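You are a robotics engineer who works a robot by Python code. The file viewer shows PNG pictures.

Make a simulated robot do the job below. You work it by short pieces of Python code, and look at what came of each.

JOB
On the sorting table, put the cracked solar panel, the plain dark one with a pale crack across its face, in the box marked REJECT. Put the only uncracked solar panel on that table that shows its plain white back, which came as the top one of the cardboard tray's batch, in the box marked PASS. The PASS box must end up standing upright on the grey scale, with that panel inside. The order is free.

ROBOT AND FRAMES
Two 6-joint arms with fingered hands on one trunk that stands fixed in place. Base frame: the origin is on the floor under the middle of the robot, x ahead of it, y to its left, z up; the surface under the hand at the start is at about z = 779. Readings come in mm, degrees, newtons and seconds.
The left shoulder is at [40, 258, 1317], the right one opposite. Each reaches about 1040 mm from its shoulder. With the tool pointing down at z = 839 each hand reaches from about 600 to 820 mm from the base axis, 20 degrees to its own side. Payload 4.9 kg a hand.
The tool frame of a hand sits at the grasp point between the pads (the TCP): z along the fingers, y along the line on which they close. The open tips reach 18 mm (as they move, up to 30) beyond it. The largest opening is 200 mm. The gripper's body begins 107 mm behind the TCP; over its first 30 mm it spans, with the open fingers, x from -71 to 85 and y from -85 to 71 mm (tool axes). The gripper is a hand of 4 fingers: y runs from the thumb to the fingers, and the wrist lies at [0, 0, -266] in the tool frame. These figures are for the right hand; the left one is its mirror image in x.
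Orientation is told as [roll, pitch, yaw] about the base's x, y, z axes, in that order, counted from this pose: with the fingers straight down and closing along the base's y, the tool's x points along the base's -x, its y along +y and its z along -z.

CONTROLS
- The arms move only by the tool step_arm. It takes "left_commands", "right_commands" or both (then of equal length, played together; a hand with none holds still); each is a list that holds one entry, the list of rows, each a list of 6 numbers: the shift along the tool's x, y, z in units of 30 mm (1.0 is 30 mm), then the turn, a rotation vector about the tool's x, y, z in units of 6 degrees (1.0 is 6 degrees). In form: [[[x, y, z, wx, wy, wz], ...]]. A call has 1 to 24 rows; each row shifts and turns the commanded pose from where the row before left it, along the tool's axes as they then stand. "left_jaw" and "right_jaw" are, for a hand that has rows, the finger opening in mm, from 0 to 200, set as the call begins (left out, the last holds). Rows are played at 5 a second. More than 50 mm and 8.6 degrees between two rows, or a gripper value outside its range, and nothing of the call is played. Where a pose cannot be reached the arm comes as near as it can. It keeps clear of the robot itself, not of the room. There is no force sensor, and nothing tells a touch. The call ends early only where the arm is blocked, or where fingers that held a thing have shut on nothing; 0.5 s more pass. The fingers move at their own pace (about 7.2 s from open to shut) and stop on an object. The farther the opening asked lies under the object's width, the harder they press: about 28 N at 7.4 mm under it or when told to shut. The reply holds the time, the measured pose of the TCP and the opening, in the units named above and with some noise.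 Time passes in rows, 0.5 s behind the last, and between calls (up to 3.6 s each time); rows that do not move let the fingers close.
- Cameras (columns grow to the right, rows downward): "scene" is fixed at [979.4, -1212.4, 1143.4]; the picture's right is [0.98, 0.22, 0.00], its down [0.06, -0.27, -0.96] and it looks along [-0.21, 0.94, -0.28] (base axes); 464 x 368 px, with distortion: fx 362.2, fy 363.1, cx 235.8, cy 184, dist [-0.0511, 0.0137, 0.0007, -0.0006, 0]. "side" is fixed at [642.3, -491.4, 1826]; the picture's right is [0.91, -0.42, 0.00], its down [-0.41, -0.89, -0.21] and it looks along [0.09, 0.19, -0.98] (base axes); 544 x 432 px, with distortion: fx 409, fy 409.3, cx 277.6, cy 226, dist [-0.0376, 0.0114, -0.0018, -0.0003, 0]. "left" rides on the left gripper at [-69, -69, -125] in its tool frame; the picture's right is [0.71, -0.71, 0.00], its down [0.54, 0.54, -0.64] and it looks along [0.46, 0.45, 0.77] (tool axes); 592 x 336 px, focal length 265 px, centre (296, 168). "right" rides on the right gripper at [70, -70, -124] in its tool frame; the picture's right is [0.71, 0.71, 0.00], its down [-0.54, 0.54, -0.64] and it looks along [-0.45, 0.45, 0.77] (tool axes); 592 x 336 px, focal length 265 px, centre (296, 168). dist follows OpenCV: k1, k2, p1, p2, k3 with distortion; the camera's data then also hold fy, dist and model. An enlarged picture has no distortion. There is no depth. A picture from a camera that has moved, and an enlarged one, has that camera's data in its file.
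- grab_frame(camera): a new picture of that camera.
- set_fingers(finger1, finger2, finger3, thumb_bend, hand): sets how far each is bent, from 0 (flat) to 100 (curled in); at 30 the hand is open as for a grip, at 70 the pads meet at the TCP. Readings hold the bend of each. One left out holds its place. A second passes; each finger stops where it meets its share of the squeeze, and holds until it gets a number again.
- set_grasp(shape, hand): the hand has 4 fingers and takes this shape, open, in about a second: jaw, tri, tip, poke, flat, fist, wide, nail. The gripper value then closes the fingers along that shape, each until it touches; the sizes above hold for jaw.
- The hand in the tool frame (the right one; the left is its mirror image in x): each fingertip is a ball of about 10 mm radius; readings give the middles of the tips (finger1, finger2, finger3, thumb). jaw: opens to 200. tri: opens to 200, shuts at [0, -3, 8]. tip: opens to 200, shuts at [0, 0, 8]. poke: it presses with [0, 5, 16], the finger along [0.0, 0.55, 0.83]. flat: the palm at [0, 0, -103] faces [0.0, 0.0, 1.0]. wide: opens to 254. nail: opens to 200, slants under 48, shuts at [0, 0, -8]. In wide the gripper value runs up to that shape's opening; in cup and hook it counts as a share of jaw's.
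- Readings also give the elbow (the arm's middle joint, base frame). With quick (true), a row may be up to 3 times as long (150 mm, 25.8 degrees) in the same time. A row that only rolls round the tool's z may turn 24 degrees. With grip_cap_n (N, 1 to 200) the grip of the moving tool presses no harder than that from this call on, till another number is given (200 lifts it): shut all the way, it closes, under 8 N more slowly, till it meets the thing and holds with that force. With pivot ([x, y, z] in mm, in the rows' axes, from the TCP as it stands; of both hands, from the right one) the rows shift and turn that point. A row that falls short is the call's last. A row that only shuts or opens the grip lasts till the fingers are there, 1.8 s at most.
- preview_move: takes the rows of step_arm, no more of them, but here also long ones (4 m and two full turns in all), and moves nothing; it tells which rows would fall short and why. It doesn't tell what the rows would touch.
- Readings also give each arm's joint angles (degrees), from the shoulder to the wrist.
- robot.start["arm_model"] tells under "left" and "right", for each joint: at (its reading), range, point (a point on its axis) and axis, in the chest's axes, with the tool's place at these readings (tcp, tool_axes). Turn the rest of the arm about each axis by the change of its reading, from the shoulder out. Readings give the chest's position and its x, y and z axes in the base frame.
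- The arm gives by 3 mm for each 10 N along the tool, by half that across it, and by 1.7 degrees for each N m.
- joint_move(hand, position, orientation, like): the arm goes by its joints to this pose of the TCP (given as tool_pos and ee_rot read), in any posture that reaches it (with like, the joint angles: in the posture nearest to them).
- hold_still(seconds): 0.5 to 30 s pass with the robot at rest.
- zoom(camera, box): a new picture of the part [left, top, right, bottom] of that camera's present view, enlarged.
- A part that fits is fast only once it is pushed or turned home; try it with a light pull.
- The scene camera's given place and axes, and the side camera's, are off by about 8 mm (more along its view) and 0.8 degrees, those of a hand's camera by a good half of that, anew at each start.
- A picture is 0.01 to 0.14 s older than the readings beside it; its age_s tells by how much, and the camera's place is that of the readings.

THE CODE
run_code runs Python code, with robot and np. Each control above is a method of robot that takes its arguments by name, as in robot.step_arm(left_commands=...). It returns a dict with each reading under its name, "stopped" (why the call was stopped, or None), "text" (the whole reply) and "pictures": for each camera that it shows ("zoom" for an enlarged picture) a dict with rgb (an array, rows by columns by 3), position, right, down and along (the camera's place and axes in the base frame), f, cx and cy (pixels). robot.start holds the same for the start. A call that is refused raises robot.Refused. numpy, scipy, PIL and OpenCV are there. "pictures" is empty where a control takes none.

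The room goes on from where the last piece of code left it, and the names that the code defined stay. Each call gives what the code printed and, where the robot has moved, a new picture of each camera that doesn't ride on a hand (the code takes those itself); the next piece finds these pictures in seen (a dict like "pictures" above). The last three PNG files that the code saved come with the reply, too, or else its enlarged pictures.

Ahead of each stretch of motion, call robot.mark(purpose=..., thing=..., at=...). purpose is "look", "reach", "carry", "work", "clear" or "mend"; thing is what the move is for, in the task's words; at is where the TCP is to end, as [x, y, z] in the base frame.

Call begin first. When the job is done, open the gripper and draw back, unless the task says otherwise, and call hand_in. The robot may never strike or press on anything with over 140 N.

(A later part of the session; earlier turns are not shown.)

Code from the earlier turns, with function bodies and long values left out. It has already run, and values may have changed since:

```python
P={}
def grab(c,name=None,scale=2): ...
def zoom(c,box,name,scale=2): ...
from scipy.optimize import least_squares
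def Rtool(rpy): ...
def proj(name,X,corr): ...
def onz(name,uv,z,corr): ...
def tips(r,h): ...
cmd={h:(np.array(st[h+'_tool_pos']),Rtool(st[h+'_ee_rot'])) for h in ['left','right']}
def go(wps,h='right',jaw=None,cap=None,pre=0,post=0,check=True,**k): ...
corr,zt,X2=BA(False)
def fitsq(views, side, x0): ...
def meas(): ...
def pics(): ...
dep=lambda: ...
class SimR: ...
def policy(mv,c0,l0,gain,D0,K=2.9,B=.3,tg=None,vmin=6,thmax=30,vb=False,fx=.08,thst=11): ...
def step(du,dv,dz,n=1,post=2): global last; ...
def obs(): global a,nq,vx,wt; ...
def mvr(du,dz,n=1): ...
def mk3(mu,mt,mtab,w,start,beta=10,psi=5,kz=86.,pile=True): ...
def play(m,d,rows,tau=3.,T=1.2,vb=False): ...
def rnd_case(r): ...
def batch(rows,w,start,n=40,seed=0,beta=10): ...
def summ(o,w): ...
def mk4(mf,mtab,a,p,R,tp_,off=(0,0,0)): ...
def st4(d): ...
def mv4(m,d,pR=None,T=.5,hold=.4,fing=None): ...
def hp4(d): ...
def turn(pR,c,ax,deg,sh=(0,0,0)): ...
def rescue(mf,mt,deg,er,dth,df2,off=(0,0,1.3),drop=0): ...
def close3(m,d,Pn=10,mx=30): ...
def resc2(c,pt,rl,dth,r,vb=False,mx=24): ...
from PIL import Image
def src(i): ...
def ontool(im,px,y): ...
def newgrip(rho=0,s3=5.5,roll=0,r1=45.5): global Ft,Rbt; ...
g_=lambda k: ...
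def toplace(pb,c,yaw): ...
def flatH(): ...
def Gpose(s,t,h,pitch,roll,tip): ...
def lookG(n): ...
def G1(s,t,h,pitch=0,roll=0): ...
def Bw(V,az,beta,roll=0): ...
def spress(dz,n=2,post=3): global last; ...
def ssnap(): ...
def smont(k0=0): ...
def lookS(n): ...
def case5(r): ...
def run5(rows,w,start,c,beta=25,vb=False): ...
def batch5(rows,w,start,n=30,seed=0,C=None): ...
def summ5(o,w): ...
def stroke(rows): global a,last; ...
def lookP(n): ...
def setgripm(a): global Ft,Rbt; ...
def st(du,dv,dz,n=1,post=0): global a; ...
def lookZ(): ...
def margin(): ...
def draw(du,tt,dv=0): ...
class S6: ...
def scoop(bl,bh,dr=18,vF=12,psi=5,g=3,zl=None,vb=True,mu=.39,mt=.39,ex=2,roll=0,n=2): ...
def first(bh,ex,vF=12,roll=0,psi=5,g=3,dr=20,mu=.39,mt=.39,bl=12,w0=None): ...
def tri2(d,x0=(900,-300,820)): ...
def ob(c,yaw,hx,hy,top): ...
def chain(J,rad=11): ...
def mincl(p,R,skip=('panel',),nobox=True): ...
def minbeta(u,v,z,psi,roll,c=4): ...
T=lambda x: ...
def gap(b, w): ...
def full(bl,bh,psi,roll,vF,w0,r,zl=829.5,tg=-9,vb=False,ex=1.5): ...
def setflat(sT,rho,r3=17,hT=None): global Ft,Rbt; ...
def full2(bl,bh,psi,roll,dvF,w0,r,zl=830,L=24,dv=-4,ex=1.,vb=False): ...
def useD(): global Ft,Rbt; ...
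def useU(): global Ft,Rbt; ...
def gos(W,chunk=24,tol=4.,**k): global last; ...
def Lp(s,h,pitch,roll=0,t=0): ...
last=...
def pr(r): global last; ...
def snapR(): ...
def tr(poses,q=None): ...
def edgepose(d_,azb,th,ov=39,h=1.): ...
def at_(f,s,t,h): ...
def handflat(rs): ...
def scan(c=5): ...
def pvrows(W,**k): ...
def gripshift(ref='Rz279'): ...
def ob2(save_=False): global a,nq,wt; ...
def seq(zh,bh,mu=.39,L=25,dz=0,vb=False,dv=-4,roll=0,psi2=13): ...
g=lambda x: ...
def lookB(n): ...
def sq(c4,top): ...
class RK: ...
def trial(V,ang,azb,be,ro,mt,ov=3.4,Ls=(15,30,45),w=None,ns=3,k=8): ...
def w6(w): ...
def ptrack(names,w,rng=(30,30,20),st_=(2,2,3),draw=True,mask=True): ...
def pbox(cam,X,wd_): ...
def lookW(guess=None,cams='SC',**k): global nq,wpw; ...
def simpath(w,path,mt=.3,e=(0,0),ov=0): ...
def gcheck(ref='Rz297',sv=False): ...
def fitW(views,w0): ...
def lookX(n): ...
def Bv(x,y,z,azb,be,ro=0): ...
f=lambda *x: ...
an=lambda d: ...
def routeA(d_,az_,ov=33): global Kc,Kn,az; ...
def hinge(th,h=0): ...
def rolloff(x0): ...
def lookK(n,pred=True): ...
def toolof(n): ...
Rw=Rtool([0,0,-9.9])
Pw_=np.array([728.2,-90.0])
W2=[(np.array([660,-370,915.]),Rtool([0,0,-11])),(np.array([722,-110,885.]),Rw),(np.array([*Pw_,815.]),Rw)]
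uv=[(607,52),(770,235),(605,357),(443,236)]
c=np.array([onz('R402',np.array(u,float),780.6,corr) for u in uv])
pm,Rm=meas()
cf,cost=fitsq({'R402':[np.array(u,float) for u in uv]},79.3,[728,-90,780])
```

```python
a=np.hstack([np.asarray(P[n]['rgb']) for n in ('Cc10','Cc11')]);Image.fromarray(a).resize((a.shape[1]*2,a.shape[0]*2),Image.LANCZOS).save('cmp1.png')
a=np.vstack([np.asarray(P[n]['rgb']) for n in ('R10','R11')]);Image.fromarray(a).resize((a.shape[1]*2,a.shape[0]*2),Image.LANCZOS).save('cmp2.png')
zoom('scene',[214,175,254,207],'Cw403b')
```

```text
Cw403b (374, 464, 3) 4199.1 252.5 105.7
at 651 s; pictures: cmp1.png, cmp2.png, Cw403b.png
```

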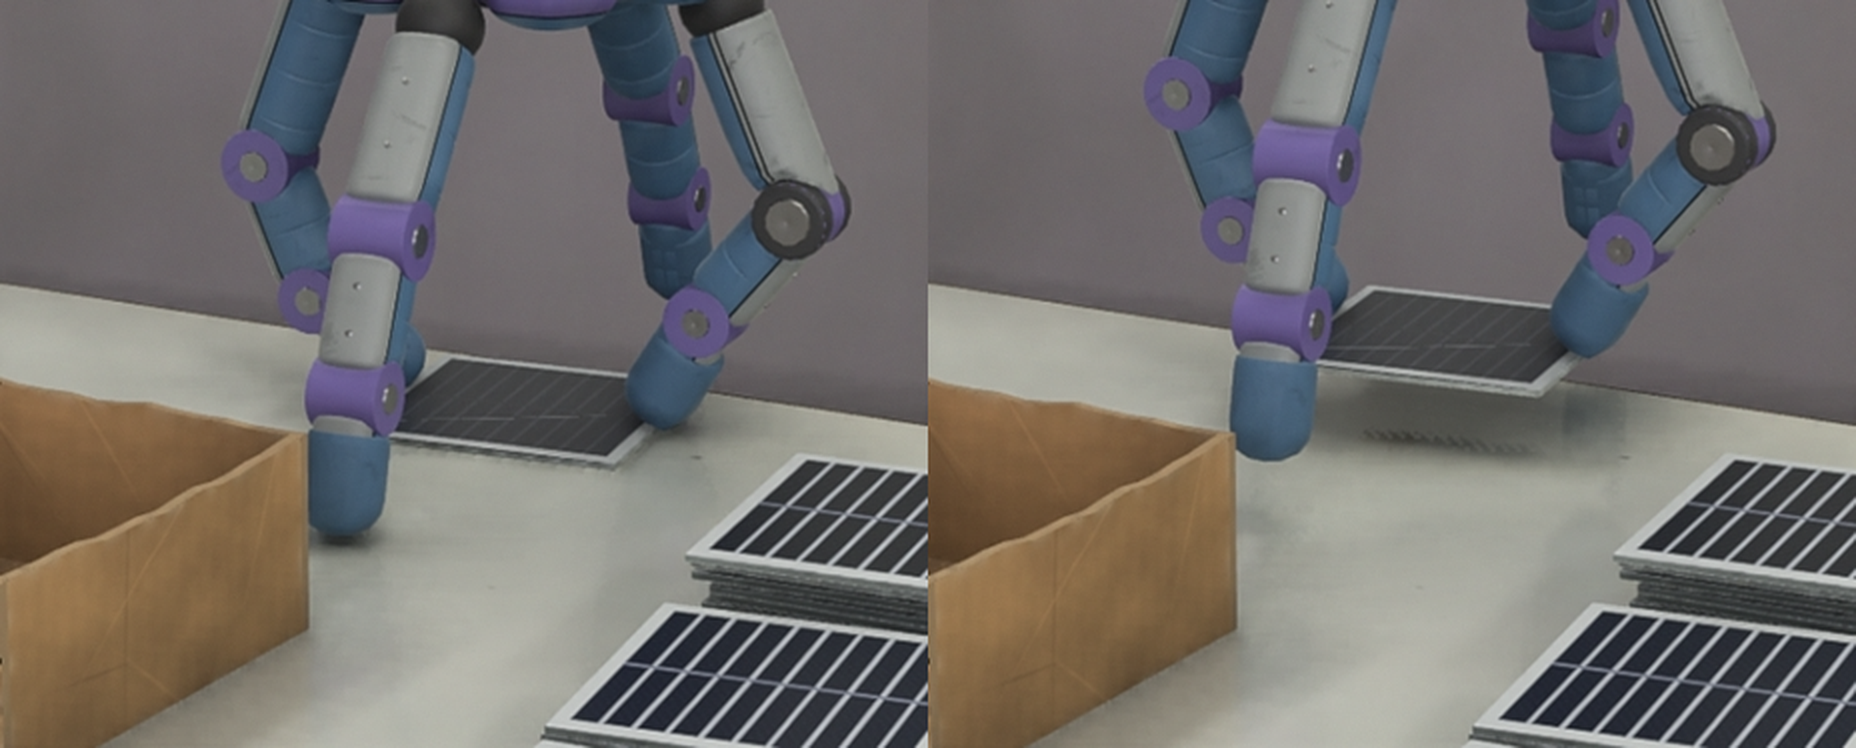

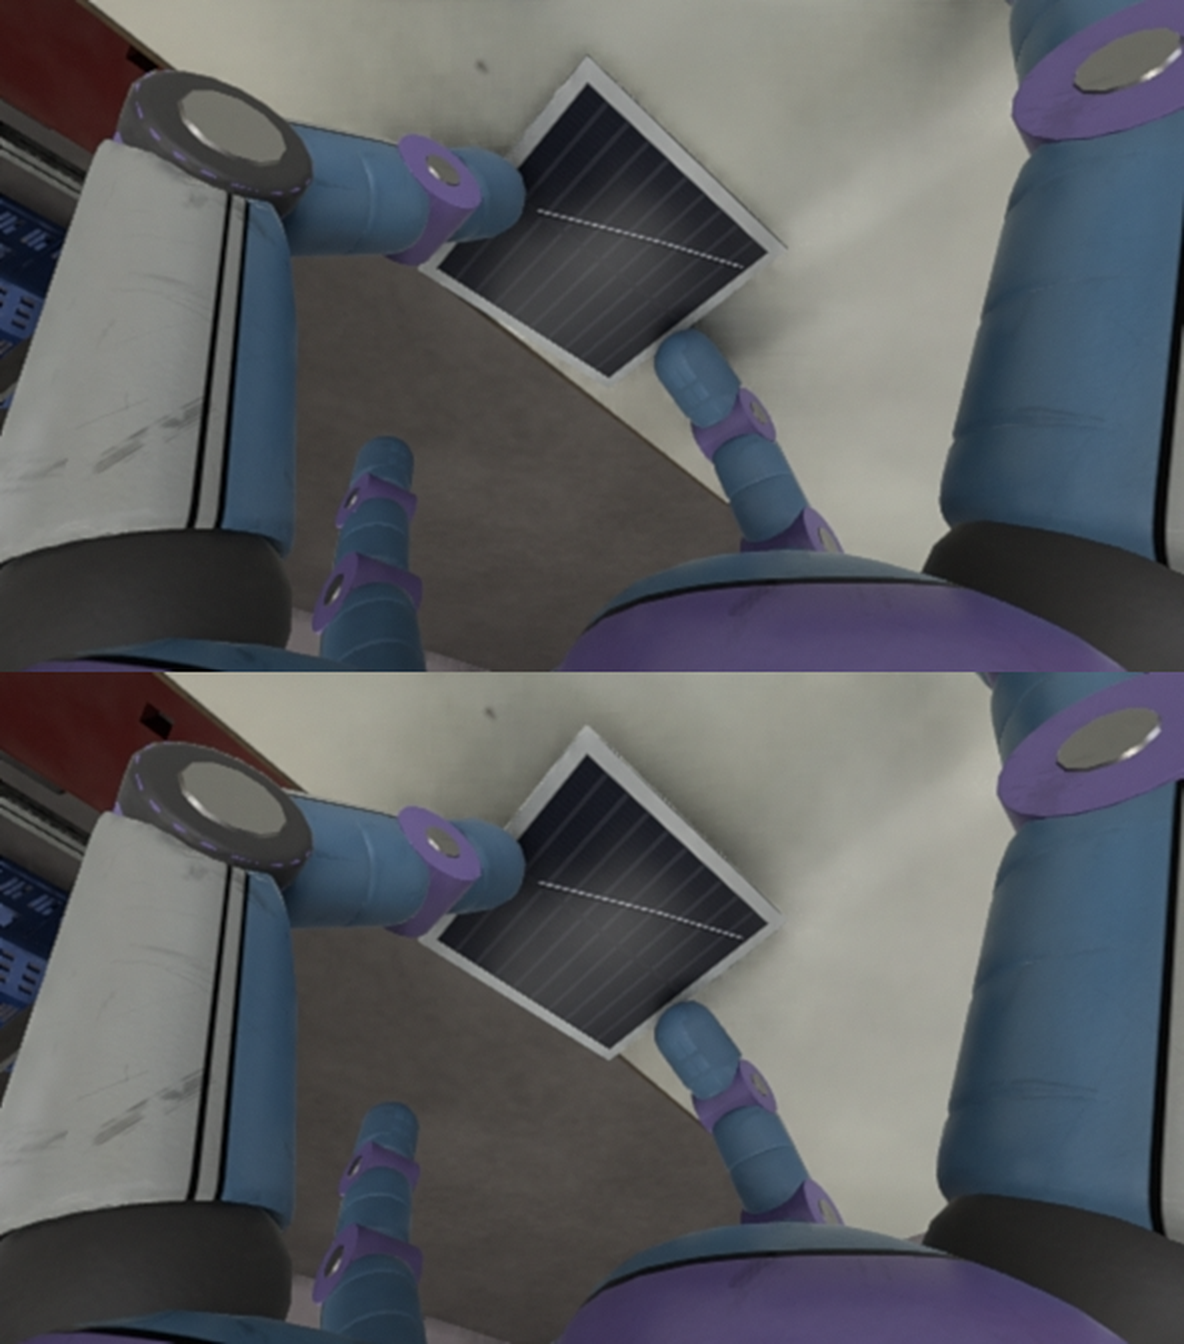

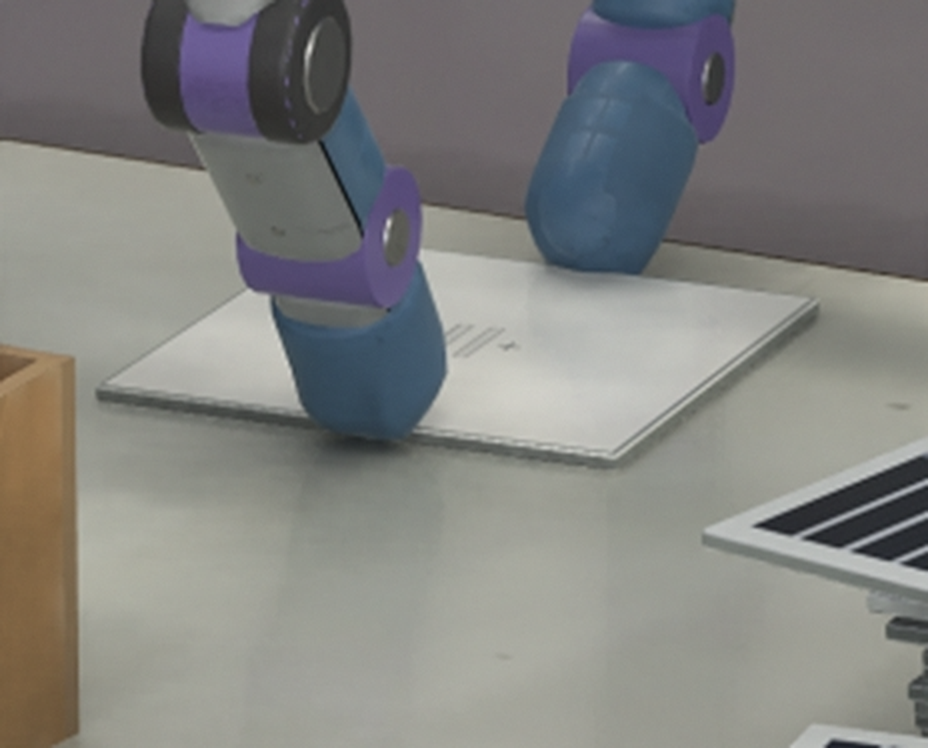

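```python
robot.mark(purpose='carry',thing='solar panel that shows its white back',at=[650.7,-599.4,817.0])
p=cmd['right'][0].copy()
go([([p[0]+1,p[1]-1,812],None)],n=4)
grab('right','R404');zoom('scene',[195,155,272,216],'Cw404');print(tips(last,'right'))
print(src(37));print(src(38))
```

```text
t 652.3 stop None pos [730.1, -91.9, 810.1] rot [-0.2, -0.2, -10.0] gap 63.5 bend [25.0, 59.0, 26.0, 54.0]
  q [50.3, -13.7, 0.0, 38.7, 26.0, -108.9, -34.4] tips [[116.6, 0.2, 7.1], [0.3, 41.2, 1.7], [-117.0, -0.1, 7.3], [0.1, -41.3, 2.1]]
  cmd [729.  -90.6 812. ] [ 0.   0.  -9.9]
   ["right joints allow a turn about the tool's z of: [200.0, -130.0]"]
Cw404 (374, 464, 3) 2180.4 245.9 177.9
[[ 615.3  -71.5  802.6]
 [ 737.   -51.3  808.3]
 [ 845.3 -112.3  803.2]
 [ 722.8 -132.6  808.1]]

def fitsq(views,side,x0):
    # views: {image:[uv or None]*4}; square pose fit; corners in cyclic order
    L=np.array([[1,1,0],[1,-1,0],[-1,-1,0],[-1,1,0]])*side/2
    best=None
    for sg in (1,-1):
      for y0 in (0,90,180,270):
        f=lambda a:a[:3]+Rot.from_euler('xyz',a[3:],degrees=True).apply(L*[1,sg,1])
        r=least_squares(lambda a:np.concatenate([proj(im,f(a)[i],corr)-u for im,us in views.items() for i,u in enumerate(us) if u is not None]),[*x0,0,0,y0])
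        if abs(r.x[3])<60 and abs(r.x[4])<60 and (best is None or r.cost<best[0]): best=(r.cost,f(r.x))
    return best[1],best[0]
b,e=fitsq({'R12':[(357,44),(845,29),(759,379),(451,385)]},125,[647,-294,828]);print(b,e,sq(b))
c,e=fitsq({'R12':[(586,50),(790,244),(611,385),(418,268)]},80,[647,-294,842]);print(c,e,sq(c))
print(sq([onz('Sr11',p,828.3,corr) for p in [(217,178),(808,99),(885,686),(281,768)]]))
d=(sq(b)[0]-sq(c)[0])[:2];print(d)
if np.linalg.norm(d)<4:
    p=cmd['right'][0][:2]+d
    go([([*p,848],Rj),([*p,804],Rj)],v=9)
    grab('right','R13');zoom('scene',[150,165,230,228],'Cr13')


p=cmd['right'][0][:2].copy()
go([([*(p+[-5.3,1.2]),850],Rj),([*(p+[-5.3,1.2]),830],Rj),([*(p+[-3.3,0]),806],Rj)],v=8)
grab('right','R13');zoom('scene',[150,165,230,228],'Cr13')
at 652 s; pictures: scene, side, R404.png, Cw404.png
```

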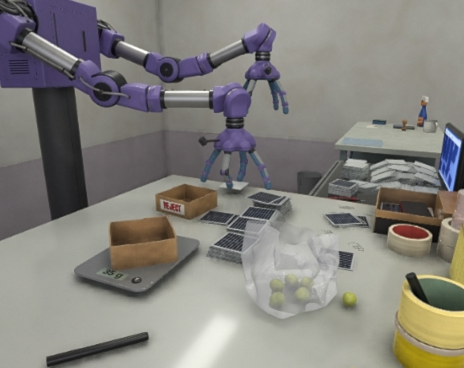

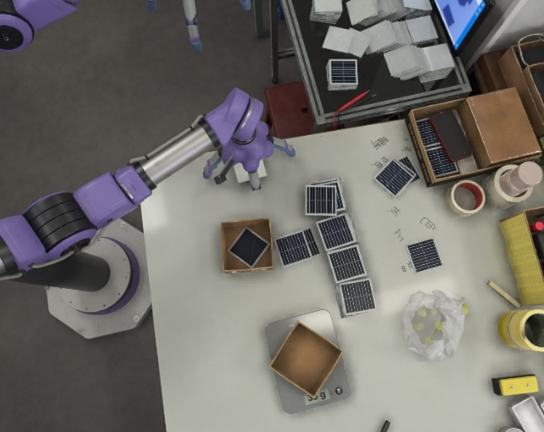

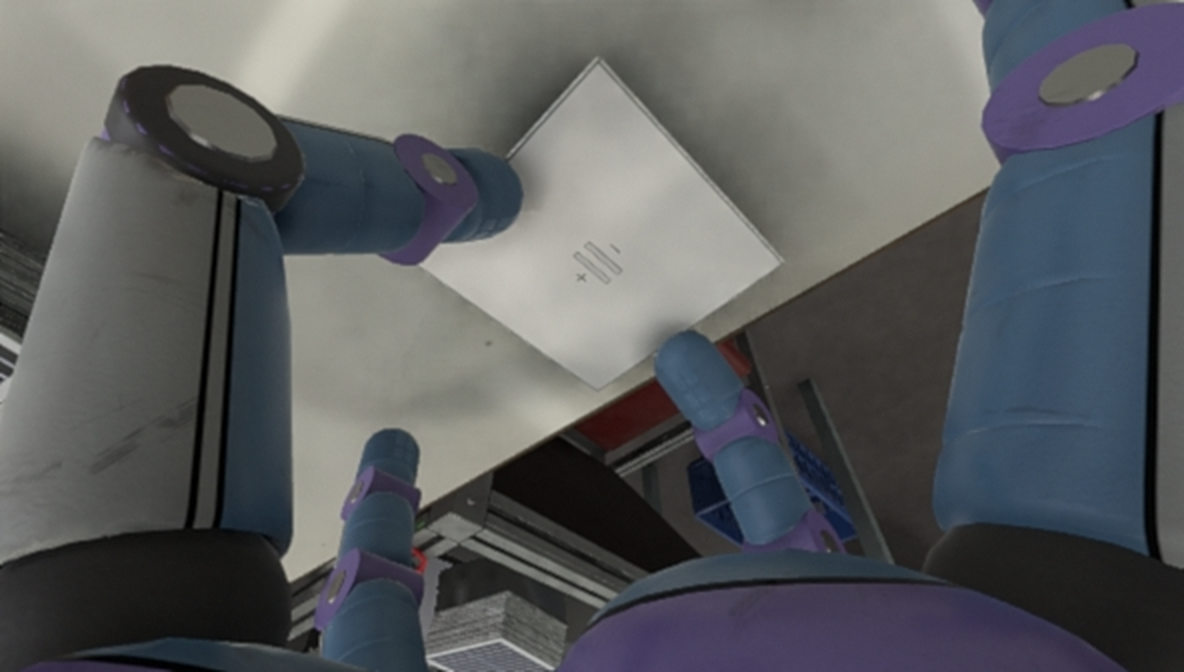

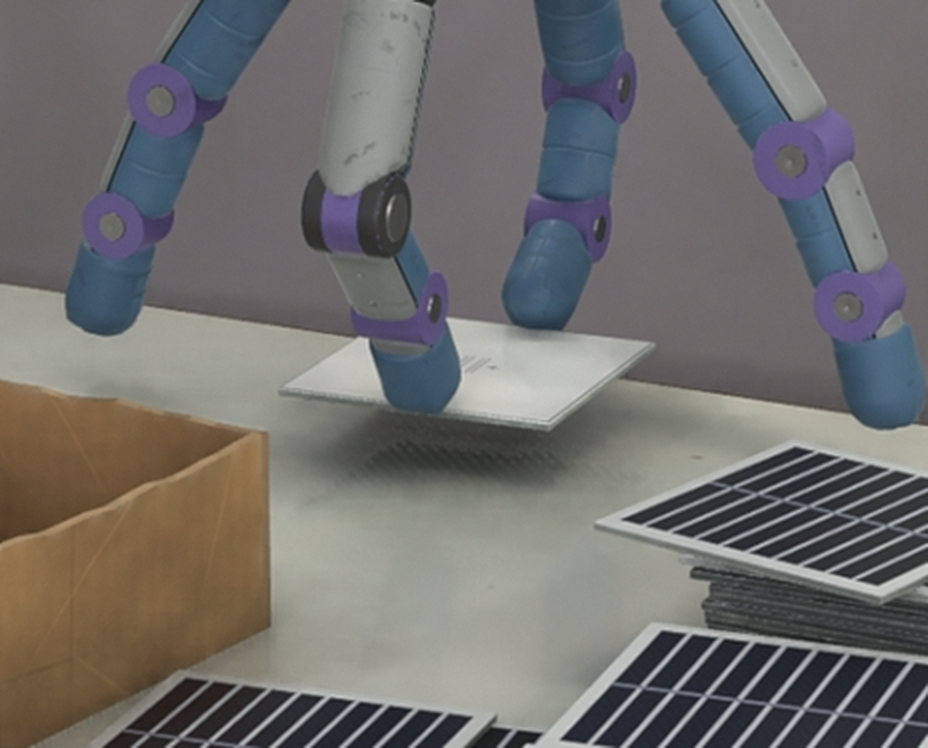

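```python
pm,Rm=meas()
def inplane(name,uv,ax):
    # point in the tool plane spanned by axis ax (0:x,1:y) and z
    f=lambda a:pm+Rm[:,ax]*a[0]+Rm[:,2]*a[1]
    return least_squares(lambda a:proj(name,f(a),corr)-np.array(uv,float),[0,0]).x.round(1)
print('f1',[inplane('Cw404',u,0) for u in [(102,300),(113,225),(160,100),(143,232),(192,108)]]);print('f3',[inplane('Cw404',u,0) for u in [(882,390),(849,307),(791,161)]])
Rp=Rtool([0,0,-13.6])
W3=[(np.array([726,-100,872.]),Rw),(np.array([700,-330,880.]),Rtool([0,0,-12])),(np.array([654,-590,882.]),Rp),(np.array([653.2,-600,874.]),Rp)]
t,poses=pvrows(W3+[(np.array([653.2,-600,812.]),Rp)],v=24);print(t);Q,e=tr(poses);print(Q[::3],e,np.abs(np.diff(Q,axis=0)).max(0))
if 'every row' in t:
    go(W3,v=24)
    grab('right','R405');zoom('scene',[80,185,205,285],'Cp405')
```

```text
f1 [array([117.4,   6.4]), array([113.2, -16.3]), array([ 97.3, -54.3]), array([103.7, -15.2]), array([ 87.3, -52.9])]
f3 [array([-117.2,    5.7]), array([-107.4,  -16.3]), array([-90.2, -54.7])]
every row is in reach
[[  49.7  -13.8    0.    41.2   27.6 -111.9  -33.2]
 [  47.7  -12.7    0.    51.6   34.8 -124.4  -28.5]
 [  44.8   -7.3    0.    58.9   42.1 -130.7  -28. ]
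 [  42.8   -0.8    0.    63.1   49.3 -134.4  -28.4]
 [  41.7    6.1    0.    65.    55.8 -135.9  -29.8]
 [  40.8   13.1    0.    65.4   61.2 -135.7  -32.4]
 [  40.4   20.     0.    63.9   65.  -133.6  -36.8]
 [  41.    26.2    0.    60.    66.9 -129.8  -43.1]
 [  42.8   30.8    0.    53.    65.3 -123.4  -51.8]
 [  43.4   30.1    0.    44.3   58.  -112.   -60.9]] 3.502632381379674e-12 [1.  2.3 0.  3.8 2.8 4.7 3.4]
t 657.6 stop None pos [658.1, -576.3, 878.6] rot [-0.2, -0.4, -13.3] gap 63.5 bend [25.0, 59.0, 26.0, 54.0]
  q [42.3, 30.2, 0.0, 55.0, 65.9, -124.9, -50.0] tips [[116.6, 0.2, 7.1], [0.3, 41.2, 1.7], [-117.0, -0.1, 7.3], [0.1, -41.3, 2.1]]
  cmd [ 656.8 -575.4  879.8] [  0.    0.  -13.5]
   ["right joints allow a turn about the tool's z of: [220.0, -120.0]"]
t 658.4 stop None pos [652.1, -598.8, 872.9] rot [-0.4, -0.2, -13.9] gap 63.5 bend [25.0, 59.0, 26.0, 54.0]
  q [42.9, 31.8, 0.0, 52.1, 64.9, -122.2, -53.3] tips [[116.6, 0.2, 7.1], [0.3, 41.2, 1.7], [-117.0, -0.1, 7.3], [0.1, -41.3, 2.1]]
  cmd [ 653.2 -600.   874. ] [  0.    0.  -13.6]
   ["right joints allow a turn about the tool's z of: [220.0, -110.0]"]
Cp405 (374, 464, 3) 1325.7 576.6 -1.3
at 658 s; pictures: scene, side, R405.png, Cp405.png
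```

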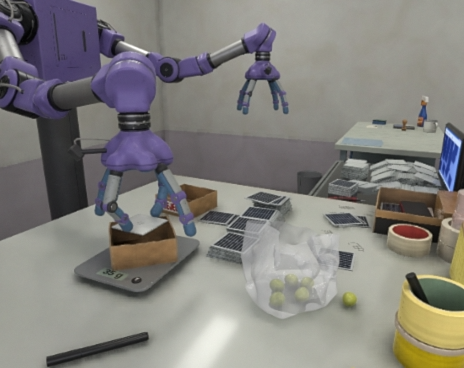

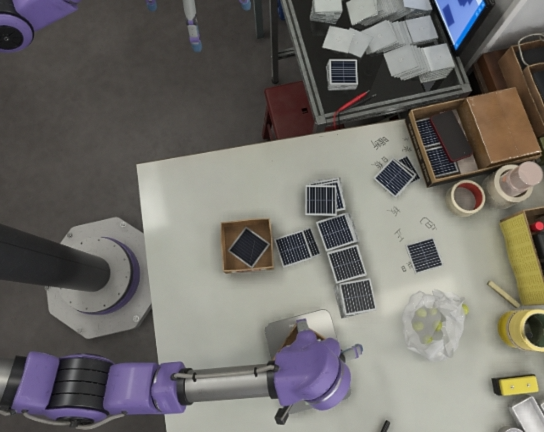

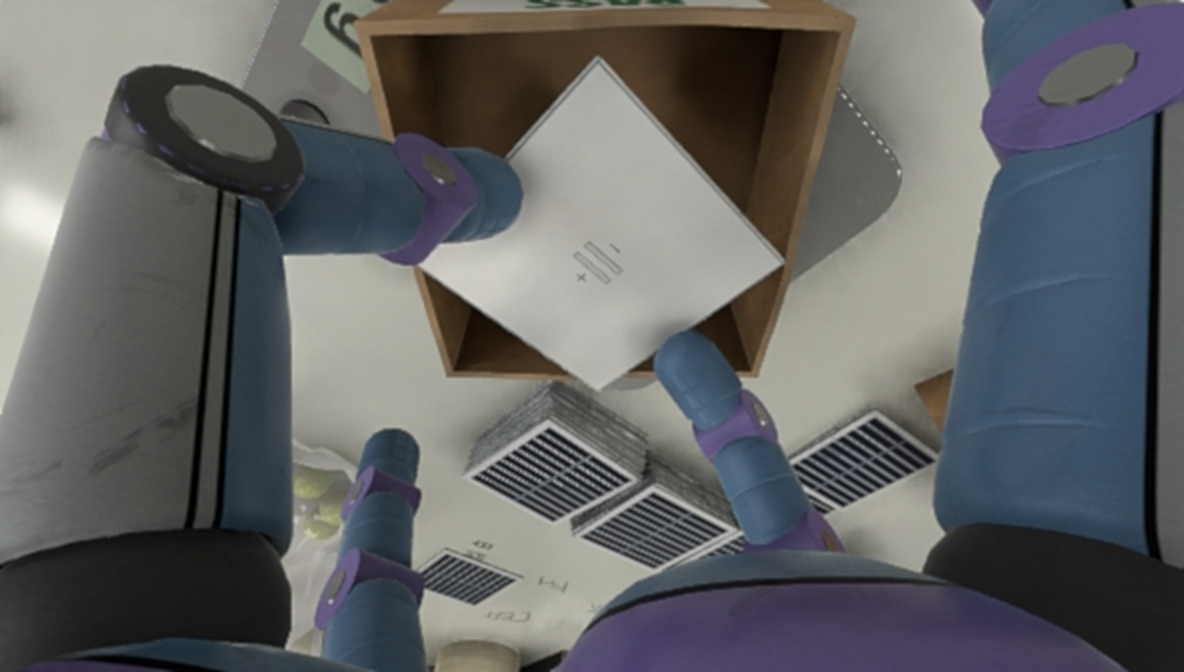

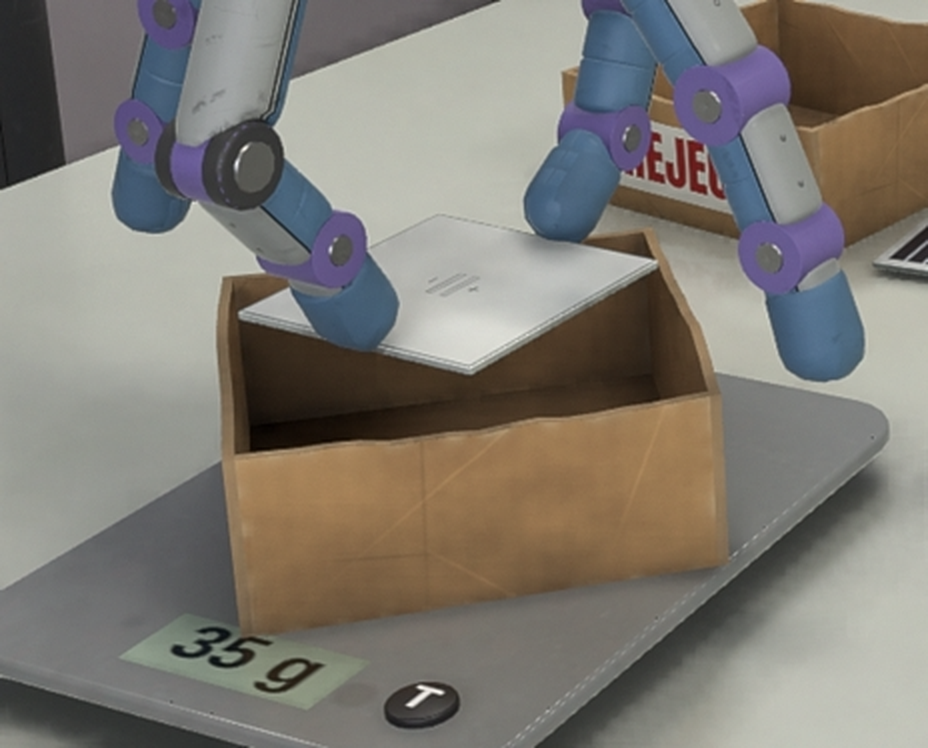

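```python
A=lambda L:[None if u is None else np.array(u,float) for u in L]
b,e=fitsq({'R405':A([(357,22),(856,17),(758,377),(446,376)])},125,[650,-600,846]);print(b,b.mean(0),e)
c,e=fitsq({'R405':A([(599,56),(785,262),(598,391),None])},79.3,[650,-600,860]);print(c,c.mean(0),e)
b2=np.array([onz('R405',u,846,corr) for u in A([(357,22),(856,17),(758,377),(446,376)])]);print(b2,b2.mean(0))
pm,Rm=meas()
c2=np.array([onz('R405',u,pm[2]-12,corr) for u in A([(599,56),(785,262),(598,391)])]);print(c2,(c2[0]+c2[2])/2)
b3=np.array([onz('Cp405',u,846,corr) for u in A([(222,460),(224,276),(653,229),(720,394)])]);print(b3,b3.mean(0))
c3=np.array([onz('Cp405',u,pm[2]-12,corr) for u in A([(238,313),(439,214),(658,262),(470,369)])]);print(c3,c3.mean(0))
print([tri2({'R405':u,'Cp405':v},(650,-600,850)) for u,v in zip(A([(357,22),(856,17),(758,377),(446,376),(599,56),(785,262),(598,391)]),A([(222,460),(224,276),(653,229),(720,394),(238,313),(439,214),(658,262)]))])
print('thumb',[inplane('Cp405',u,1) for u in [(355,305),(312,265),(215,165)]])
```

```text
[[ 630.2 -685.5  845. ]
 [ 565.3 -578.7  845. ]
 [ 672.1 -513.8  845.5]
 [ 737.  -620.6  845.5]] [ 651.2 -599.7  845.2] 1.8788074717119756
[[ 602.6 -630.8  860.4]
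 [ 621.6 -553.8  861.1]
 [ 698.6 -572.7  861. ]
 [ 679.6 -649.7  860.4]] [ 650.6 -601.8  860.7] 5.843207078248855e-22
[[ 630.  -685.1  846. ]
 [ 565.2 -579.2  846. ]
 [ 671.8 -514.3  846. ]
 [ 736.5 -621.3  846. ]] [ 650.9 -600.   846. ]
[[ 602.6 -630.8  860.9]
 [ 621.7 -553.6  860.9]
 [ 698.7 -572.7  860.9]] [ 650.6 -601.8  860.9]
[[ 629.2 -684.7  846. ]
 [ 564.7 -578.   846. ]
 [ 672.4 -514.7  846. ]
 [ 736.3 -620.4  846. ]] [ 650.7 -599.5  846. ]
[[ 603.3 -631.8  860.9]
 [ 621.6 -552.7  860.9]
 [ 699.4 -572.6  860.9]
 [ 680.7 -650.5  860.9]] [ 651.3 -601.9  860.9]
[(array([ 629.7, -685.1,  846.3]), 0.9), (array([ 565.3, -579.3,  846.5]), 0.8), (array([ 672.1, -514. ,  845.7]), 0.1), (array([ 736.6, -621.1,  846.3]), 0.6), (array([ 602.7, -630.8,  860.4]), 0.0), (array([ 621.8, -553.5,  861. ]), 0.9), (array([ 699.2, -572.4,  860.7]), 0.6)]
thumb [array([-40.6,   3.4]), array([-54.4, -12.9]), array([-82.8, -49.3])]
at 658 s; pictures: none, as the robot has not moved
```

```python
p=cmd['right'][0][:2]+[0,1.9]
go([([*p,867],Rp),([*p,845],Rp),([p[0],p[1]-.8,818.5],Rp)],v=8)
grab('right','R406');zoom('scene',[80,185,205,285],'Cp406')
```

```text
t 660.5 stop None pos [653.5, -599.9, 820.8] rot [-0.3, -0.4, -13.8] gap 63.5 bend [26.0, 59.0, 26.0, 54.0]
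  q [43.1, 30.0, 0.0, 44.8, 57.5, -111.5, -60.8] tips [[115.8, -0.2, 6.3], [0.3, 41.2, 1.7], [-117.0, -0.1, 7.3], [0.1, -41.3, 2.1]]
  cmd [ 653.2 -598.9  818.5] [  0.    0.  -13.6]
   ["right joints allow a turn about the tool's z of: [230.0, -110.0]"]
Cp406 (374, 464, 3) 1325.7 576.6 -1.3
at 660 s; pictures: scene, side, R406.png, Cp406.png
```

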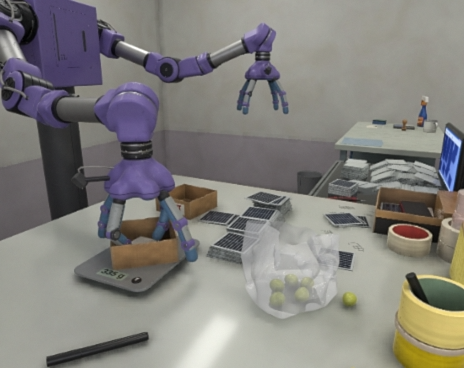

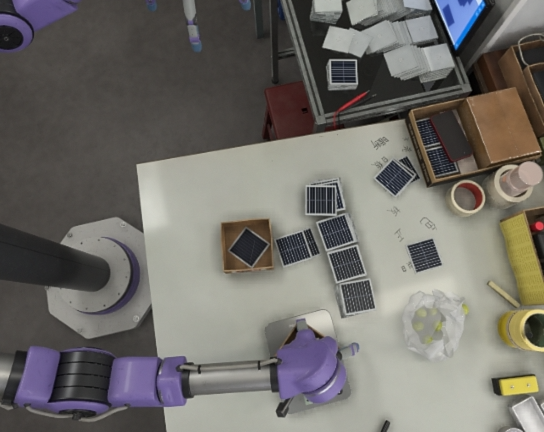

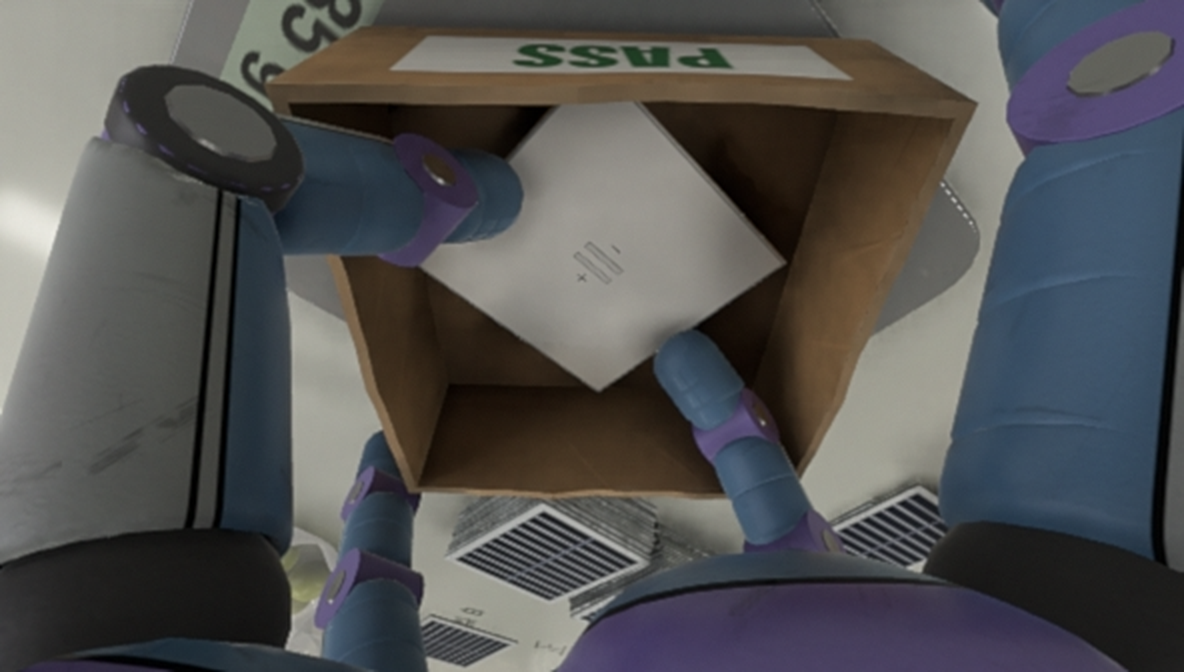

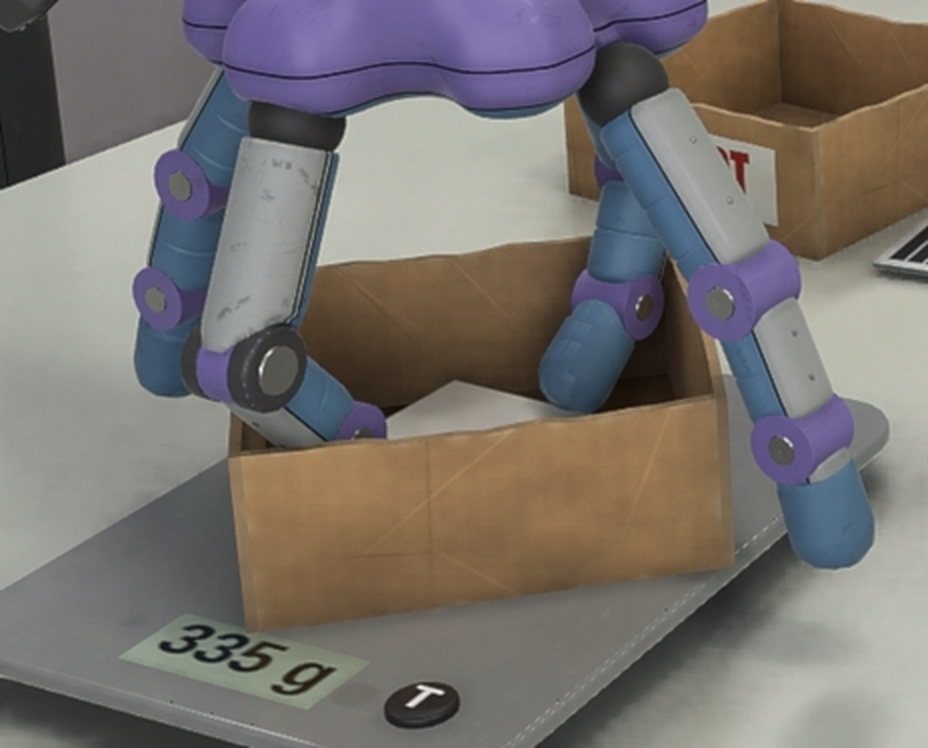

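```python
p=cmd['right'][0].copy()
robot.mark(purpose='clear',thing='solar panel that shows its white back',at=[653,-598,880])
go([([p[0],p[1]+1,820.5],Rp)],n=1,jaw=78,post=3)
go([([p[0],p[1]+1,880],Rp)],v=18)
grab('right','R407');zoom('scene',[80,185,205,285],'Cp407')
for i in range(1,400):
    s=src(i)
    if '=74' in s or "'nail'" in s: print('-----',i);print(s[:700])
```

```text
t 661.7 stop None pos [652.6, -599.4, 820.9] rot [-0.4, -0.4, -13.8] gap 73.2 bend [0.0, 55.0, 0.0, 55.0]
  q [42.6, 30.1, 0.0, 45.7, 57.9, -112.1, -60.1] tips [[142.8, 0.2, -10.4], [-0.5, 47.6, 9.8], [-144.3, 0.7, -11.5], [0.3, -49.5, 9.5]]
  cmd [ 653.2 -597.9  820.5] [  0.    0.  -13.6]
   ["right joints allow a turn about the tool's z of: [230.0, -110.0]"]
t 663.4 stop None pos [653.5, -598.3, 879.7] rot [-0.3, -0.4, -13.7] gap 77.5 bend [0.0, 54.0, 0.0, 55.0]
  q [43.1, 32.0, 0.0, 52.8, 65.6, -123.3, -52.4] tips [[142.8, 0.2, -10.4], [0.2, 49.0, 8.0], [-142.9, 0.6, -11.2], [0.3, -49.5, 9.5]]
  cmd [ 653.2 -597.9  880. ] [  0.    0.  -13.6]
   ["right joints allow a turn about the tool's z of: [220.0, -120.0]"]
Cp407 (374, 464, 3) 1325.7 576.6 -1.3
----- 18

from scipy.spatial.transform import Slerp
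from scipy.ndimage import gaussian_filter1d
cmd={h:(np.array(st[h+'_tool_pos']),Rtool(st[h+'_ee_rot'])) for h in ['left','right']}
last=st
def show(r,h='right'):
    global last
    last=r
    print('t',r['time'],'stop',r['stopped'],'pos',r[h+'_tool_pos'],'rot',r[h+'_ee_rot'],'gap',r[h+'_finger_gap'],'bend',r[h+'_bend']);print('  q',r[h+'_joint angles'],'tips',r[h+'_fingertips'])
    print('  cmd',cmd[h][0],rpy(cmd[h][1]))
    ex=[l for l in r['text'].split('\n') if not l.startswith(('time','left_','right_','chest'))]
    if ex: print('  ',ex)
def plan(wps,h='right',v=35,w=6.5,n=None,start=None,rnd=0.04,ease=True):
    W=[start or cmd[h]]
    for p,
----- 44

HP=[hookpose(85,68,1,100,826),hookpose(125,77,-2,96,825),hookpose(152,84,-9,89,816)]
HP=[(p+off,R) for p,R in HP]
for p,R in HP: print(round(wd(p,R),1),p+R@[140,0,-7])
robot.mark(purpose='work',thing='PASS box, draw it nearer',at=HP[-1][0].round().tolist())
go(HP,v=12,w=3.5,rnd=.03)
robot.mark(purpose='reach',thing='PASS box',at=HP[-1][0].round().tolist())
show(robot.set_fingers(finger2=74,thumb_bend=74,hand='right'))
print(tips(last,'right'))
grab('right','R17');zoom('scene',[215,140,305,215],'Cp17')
at 663 s; pictures: scene, side, R407.png, Cp407.png
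```

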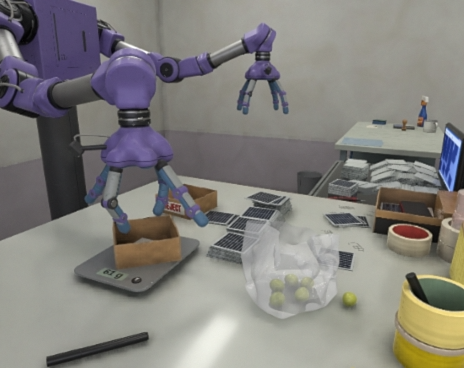

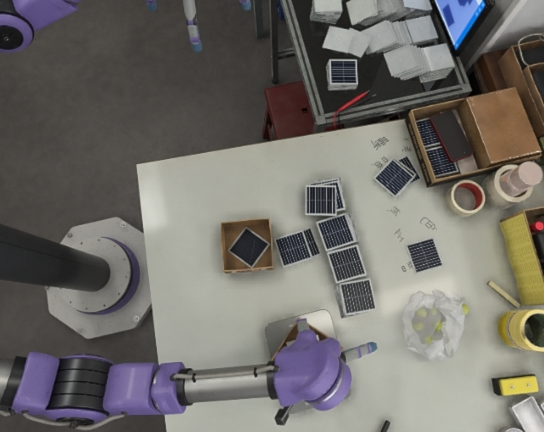

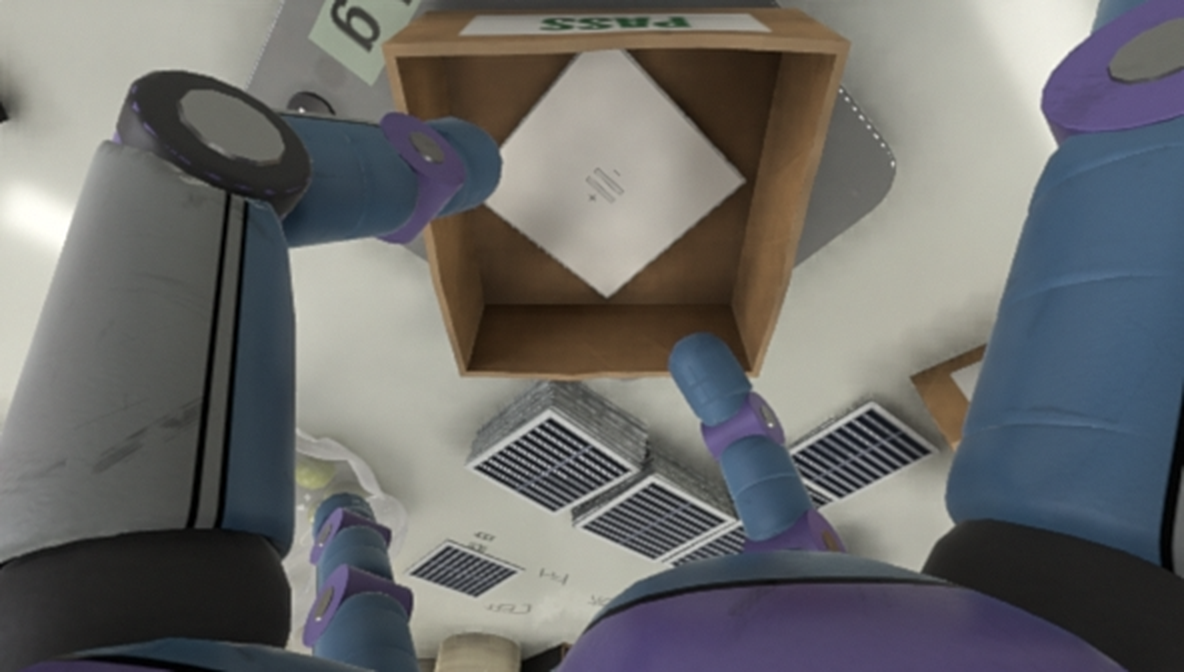

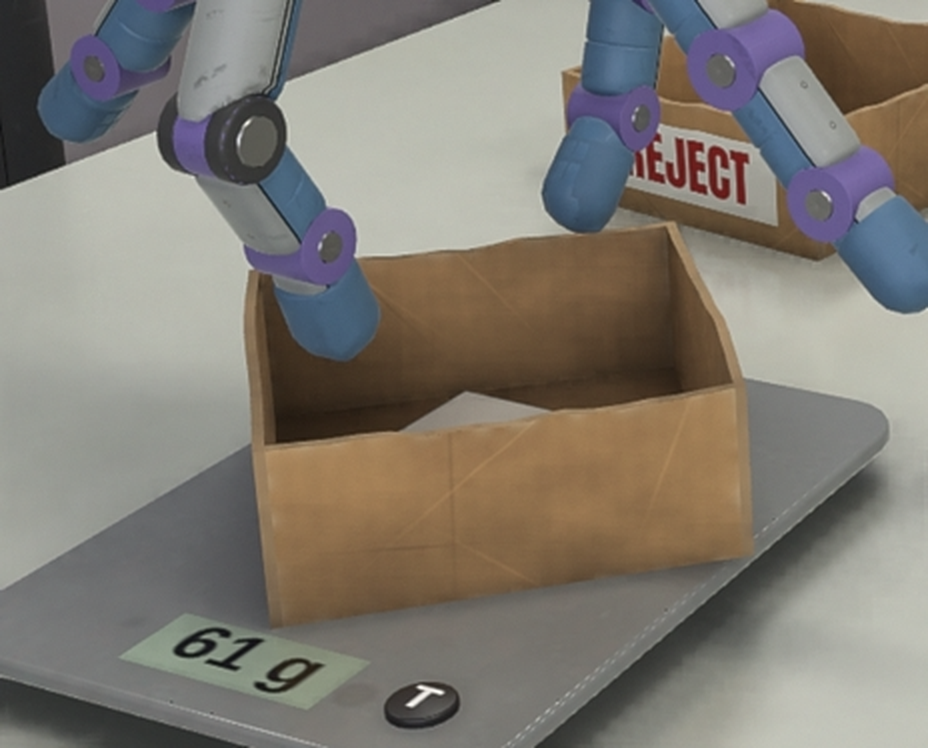

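```python
zoom('side',[255,165,385,269],'Sl408');zoom('scene',[185,178,295,266],'Cl408')
print([(k,round(P[k]['f']),round(P[k]['cx']),round(P[k]['cy'])) for k in list(P)[:60]])
a=np.asarray(robot.start['pictures']['side']['rgb'])[130:330,200:450];b=np.asarray(grab('side')['rgb'])[130:330,200:450]
im=Image.fromarray(np.hstack([a,b]));im.resize((im.width*3,im.height*3),Image.LANCZOS).save('cmp1.png')
```

```text
Sl408 (435, 544, 3) 1706.5 94.3 254.8
Cl408 (374, 464, 3) 1522.3 214.1 27.0
[('L0', 265, 296, 168), ('R0', 265, 296, 168), ('S0', 409, 278, 226), ('Sw', 1100, -149, 260), ('Cw', 2122, -643, 30), ('C0', 362, 236, 184), ('Sc', 2468, 390, 459), ('Cc', 2180, 276, 118), ('Rc', 810, 24, 147), ('Sp', 2454, -171, 710), ('Cp', 2161, -246, 118), ('Rp', 1046, 182, -304), ('Sr', 2466, 433, 108), ('Cr', 2176, 505, 88), ('Ss', 1518, 150, -294), ('Cs', 1179, 554, -80), ('Rs', 614, 484, 285), ('Sh', 2217, -67, 304), ('Ch', 1522, 151, 60), ('Chr', 1292, 843, 483), ('Shr', 1748, 499, -317), ('Sa', 951, -128, -56), ('Sb', 876, -75, 360), ('Ca', 681, 456, 4), ('Cb', 702, -9, 8), ('Sd', 1039, 35, 168), ('Cd', 893, 115, 22), ('Sq', 2440, -504, 505), ('Cq', 2140, -452, -30), ('Rq', 1590, 338, -540), ('St', 2114, -26, 280), ('Ct', 2180, -661, 59), ('Rt', 909, 317, -14), ('Cf', 1292, 843, 483), ('Rf', 342, 297, 217), ('R1', 265, 296, 168), ('R2', 265, 296, 168), ('Sr2', 2310, 527, 401), ('Cr2', 1906, 336, 163), ('Rc2', 810, 253, 269), ('R3', 265, 296, 168), ('Cr3', 1906, 336, 163), ('Cr4', 1674, 444, 113), ('R4', 265, 296, 168), ('R5', 265, 296, 168), ('Cc5', 1864, 210, 177), ('Rc5', 469, 289, 226), ('R6', 265, 296, 168), ('Cc6', 2183, 216, 178), ('Rf6', 1272, 85, 182), ('Rt6', 1113, 468, 412), ('R7a', 265, 296, 168), ('R7', 265, 296, 168), ('Cc7', 2183, 216, 178), ('R8', 265, 296, 168),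 ('Cc8', 2180, 276, 178), ('R9a', 265, 296, 168), ('R9', 265, 296, 168), ('Cc9', 2180, 246, 178), ('Rt9', 1113, 447, 496)]
at 663 s; pictures: Sl408.png, Cl408.png, cmp1.png
```

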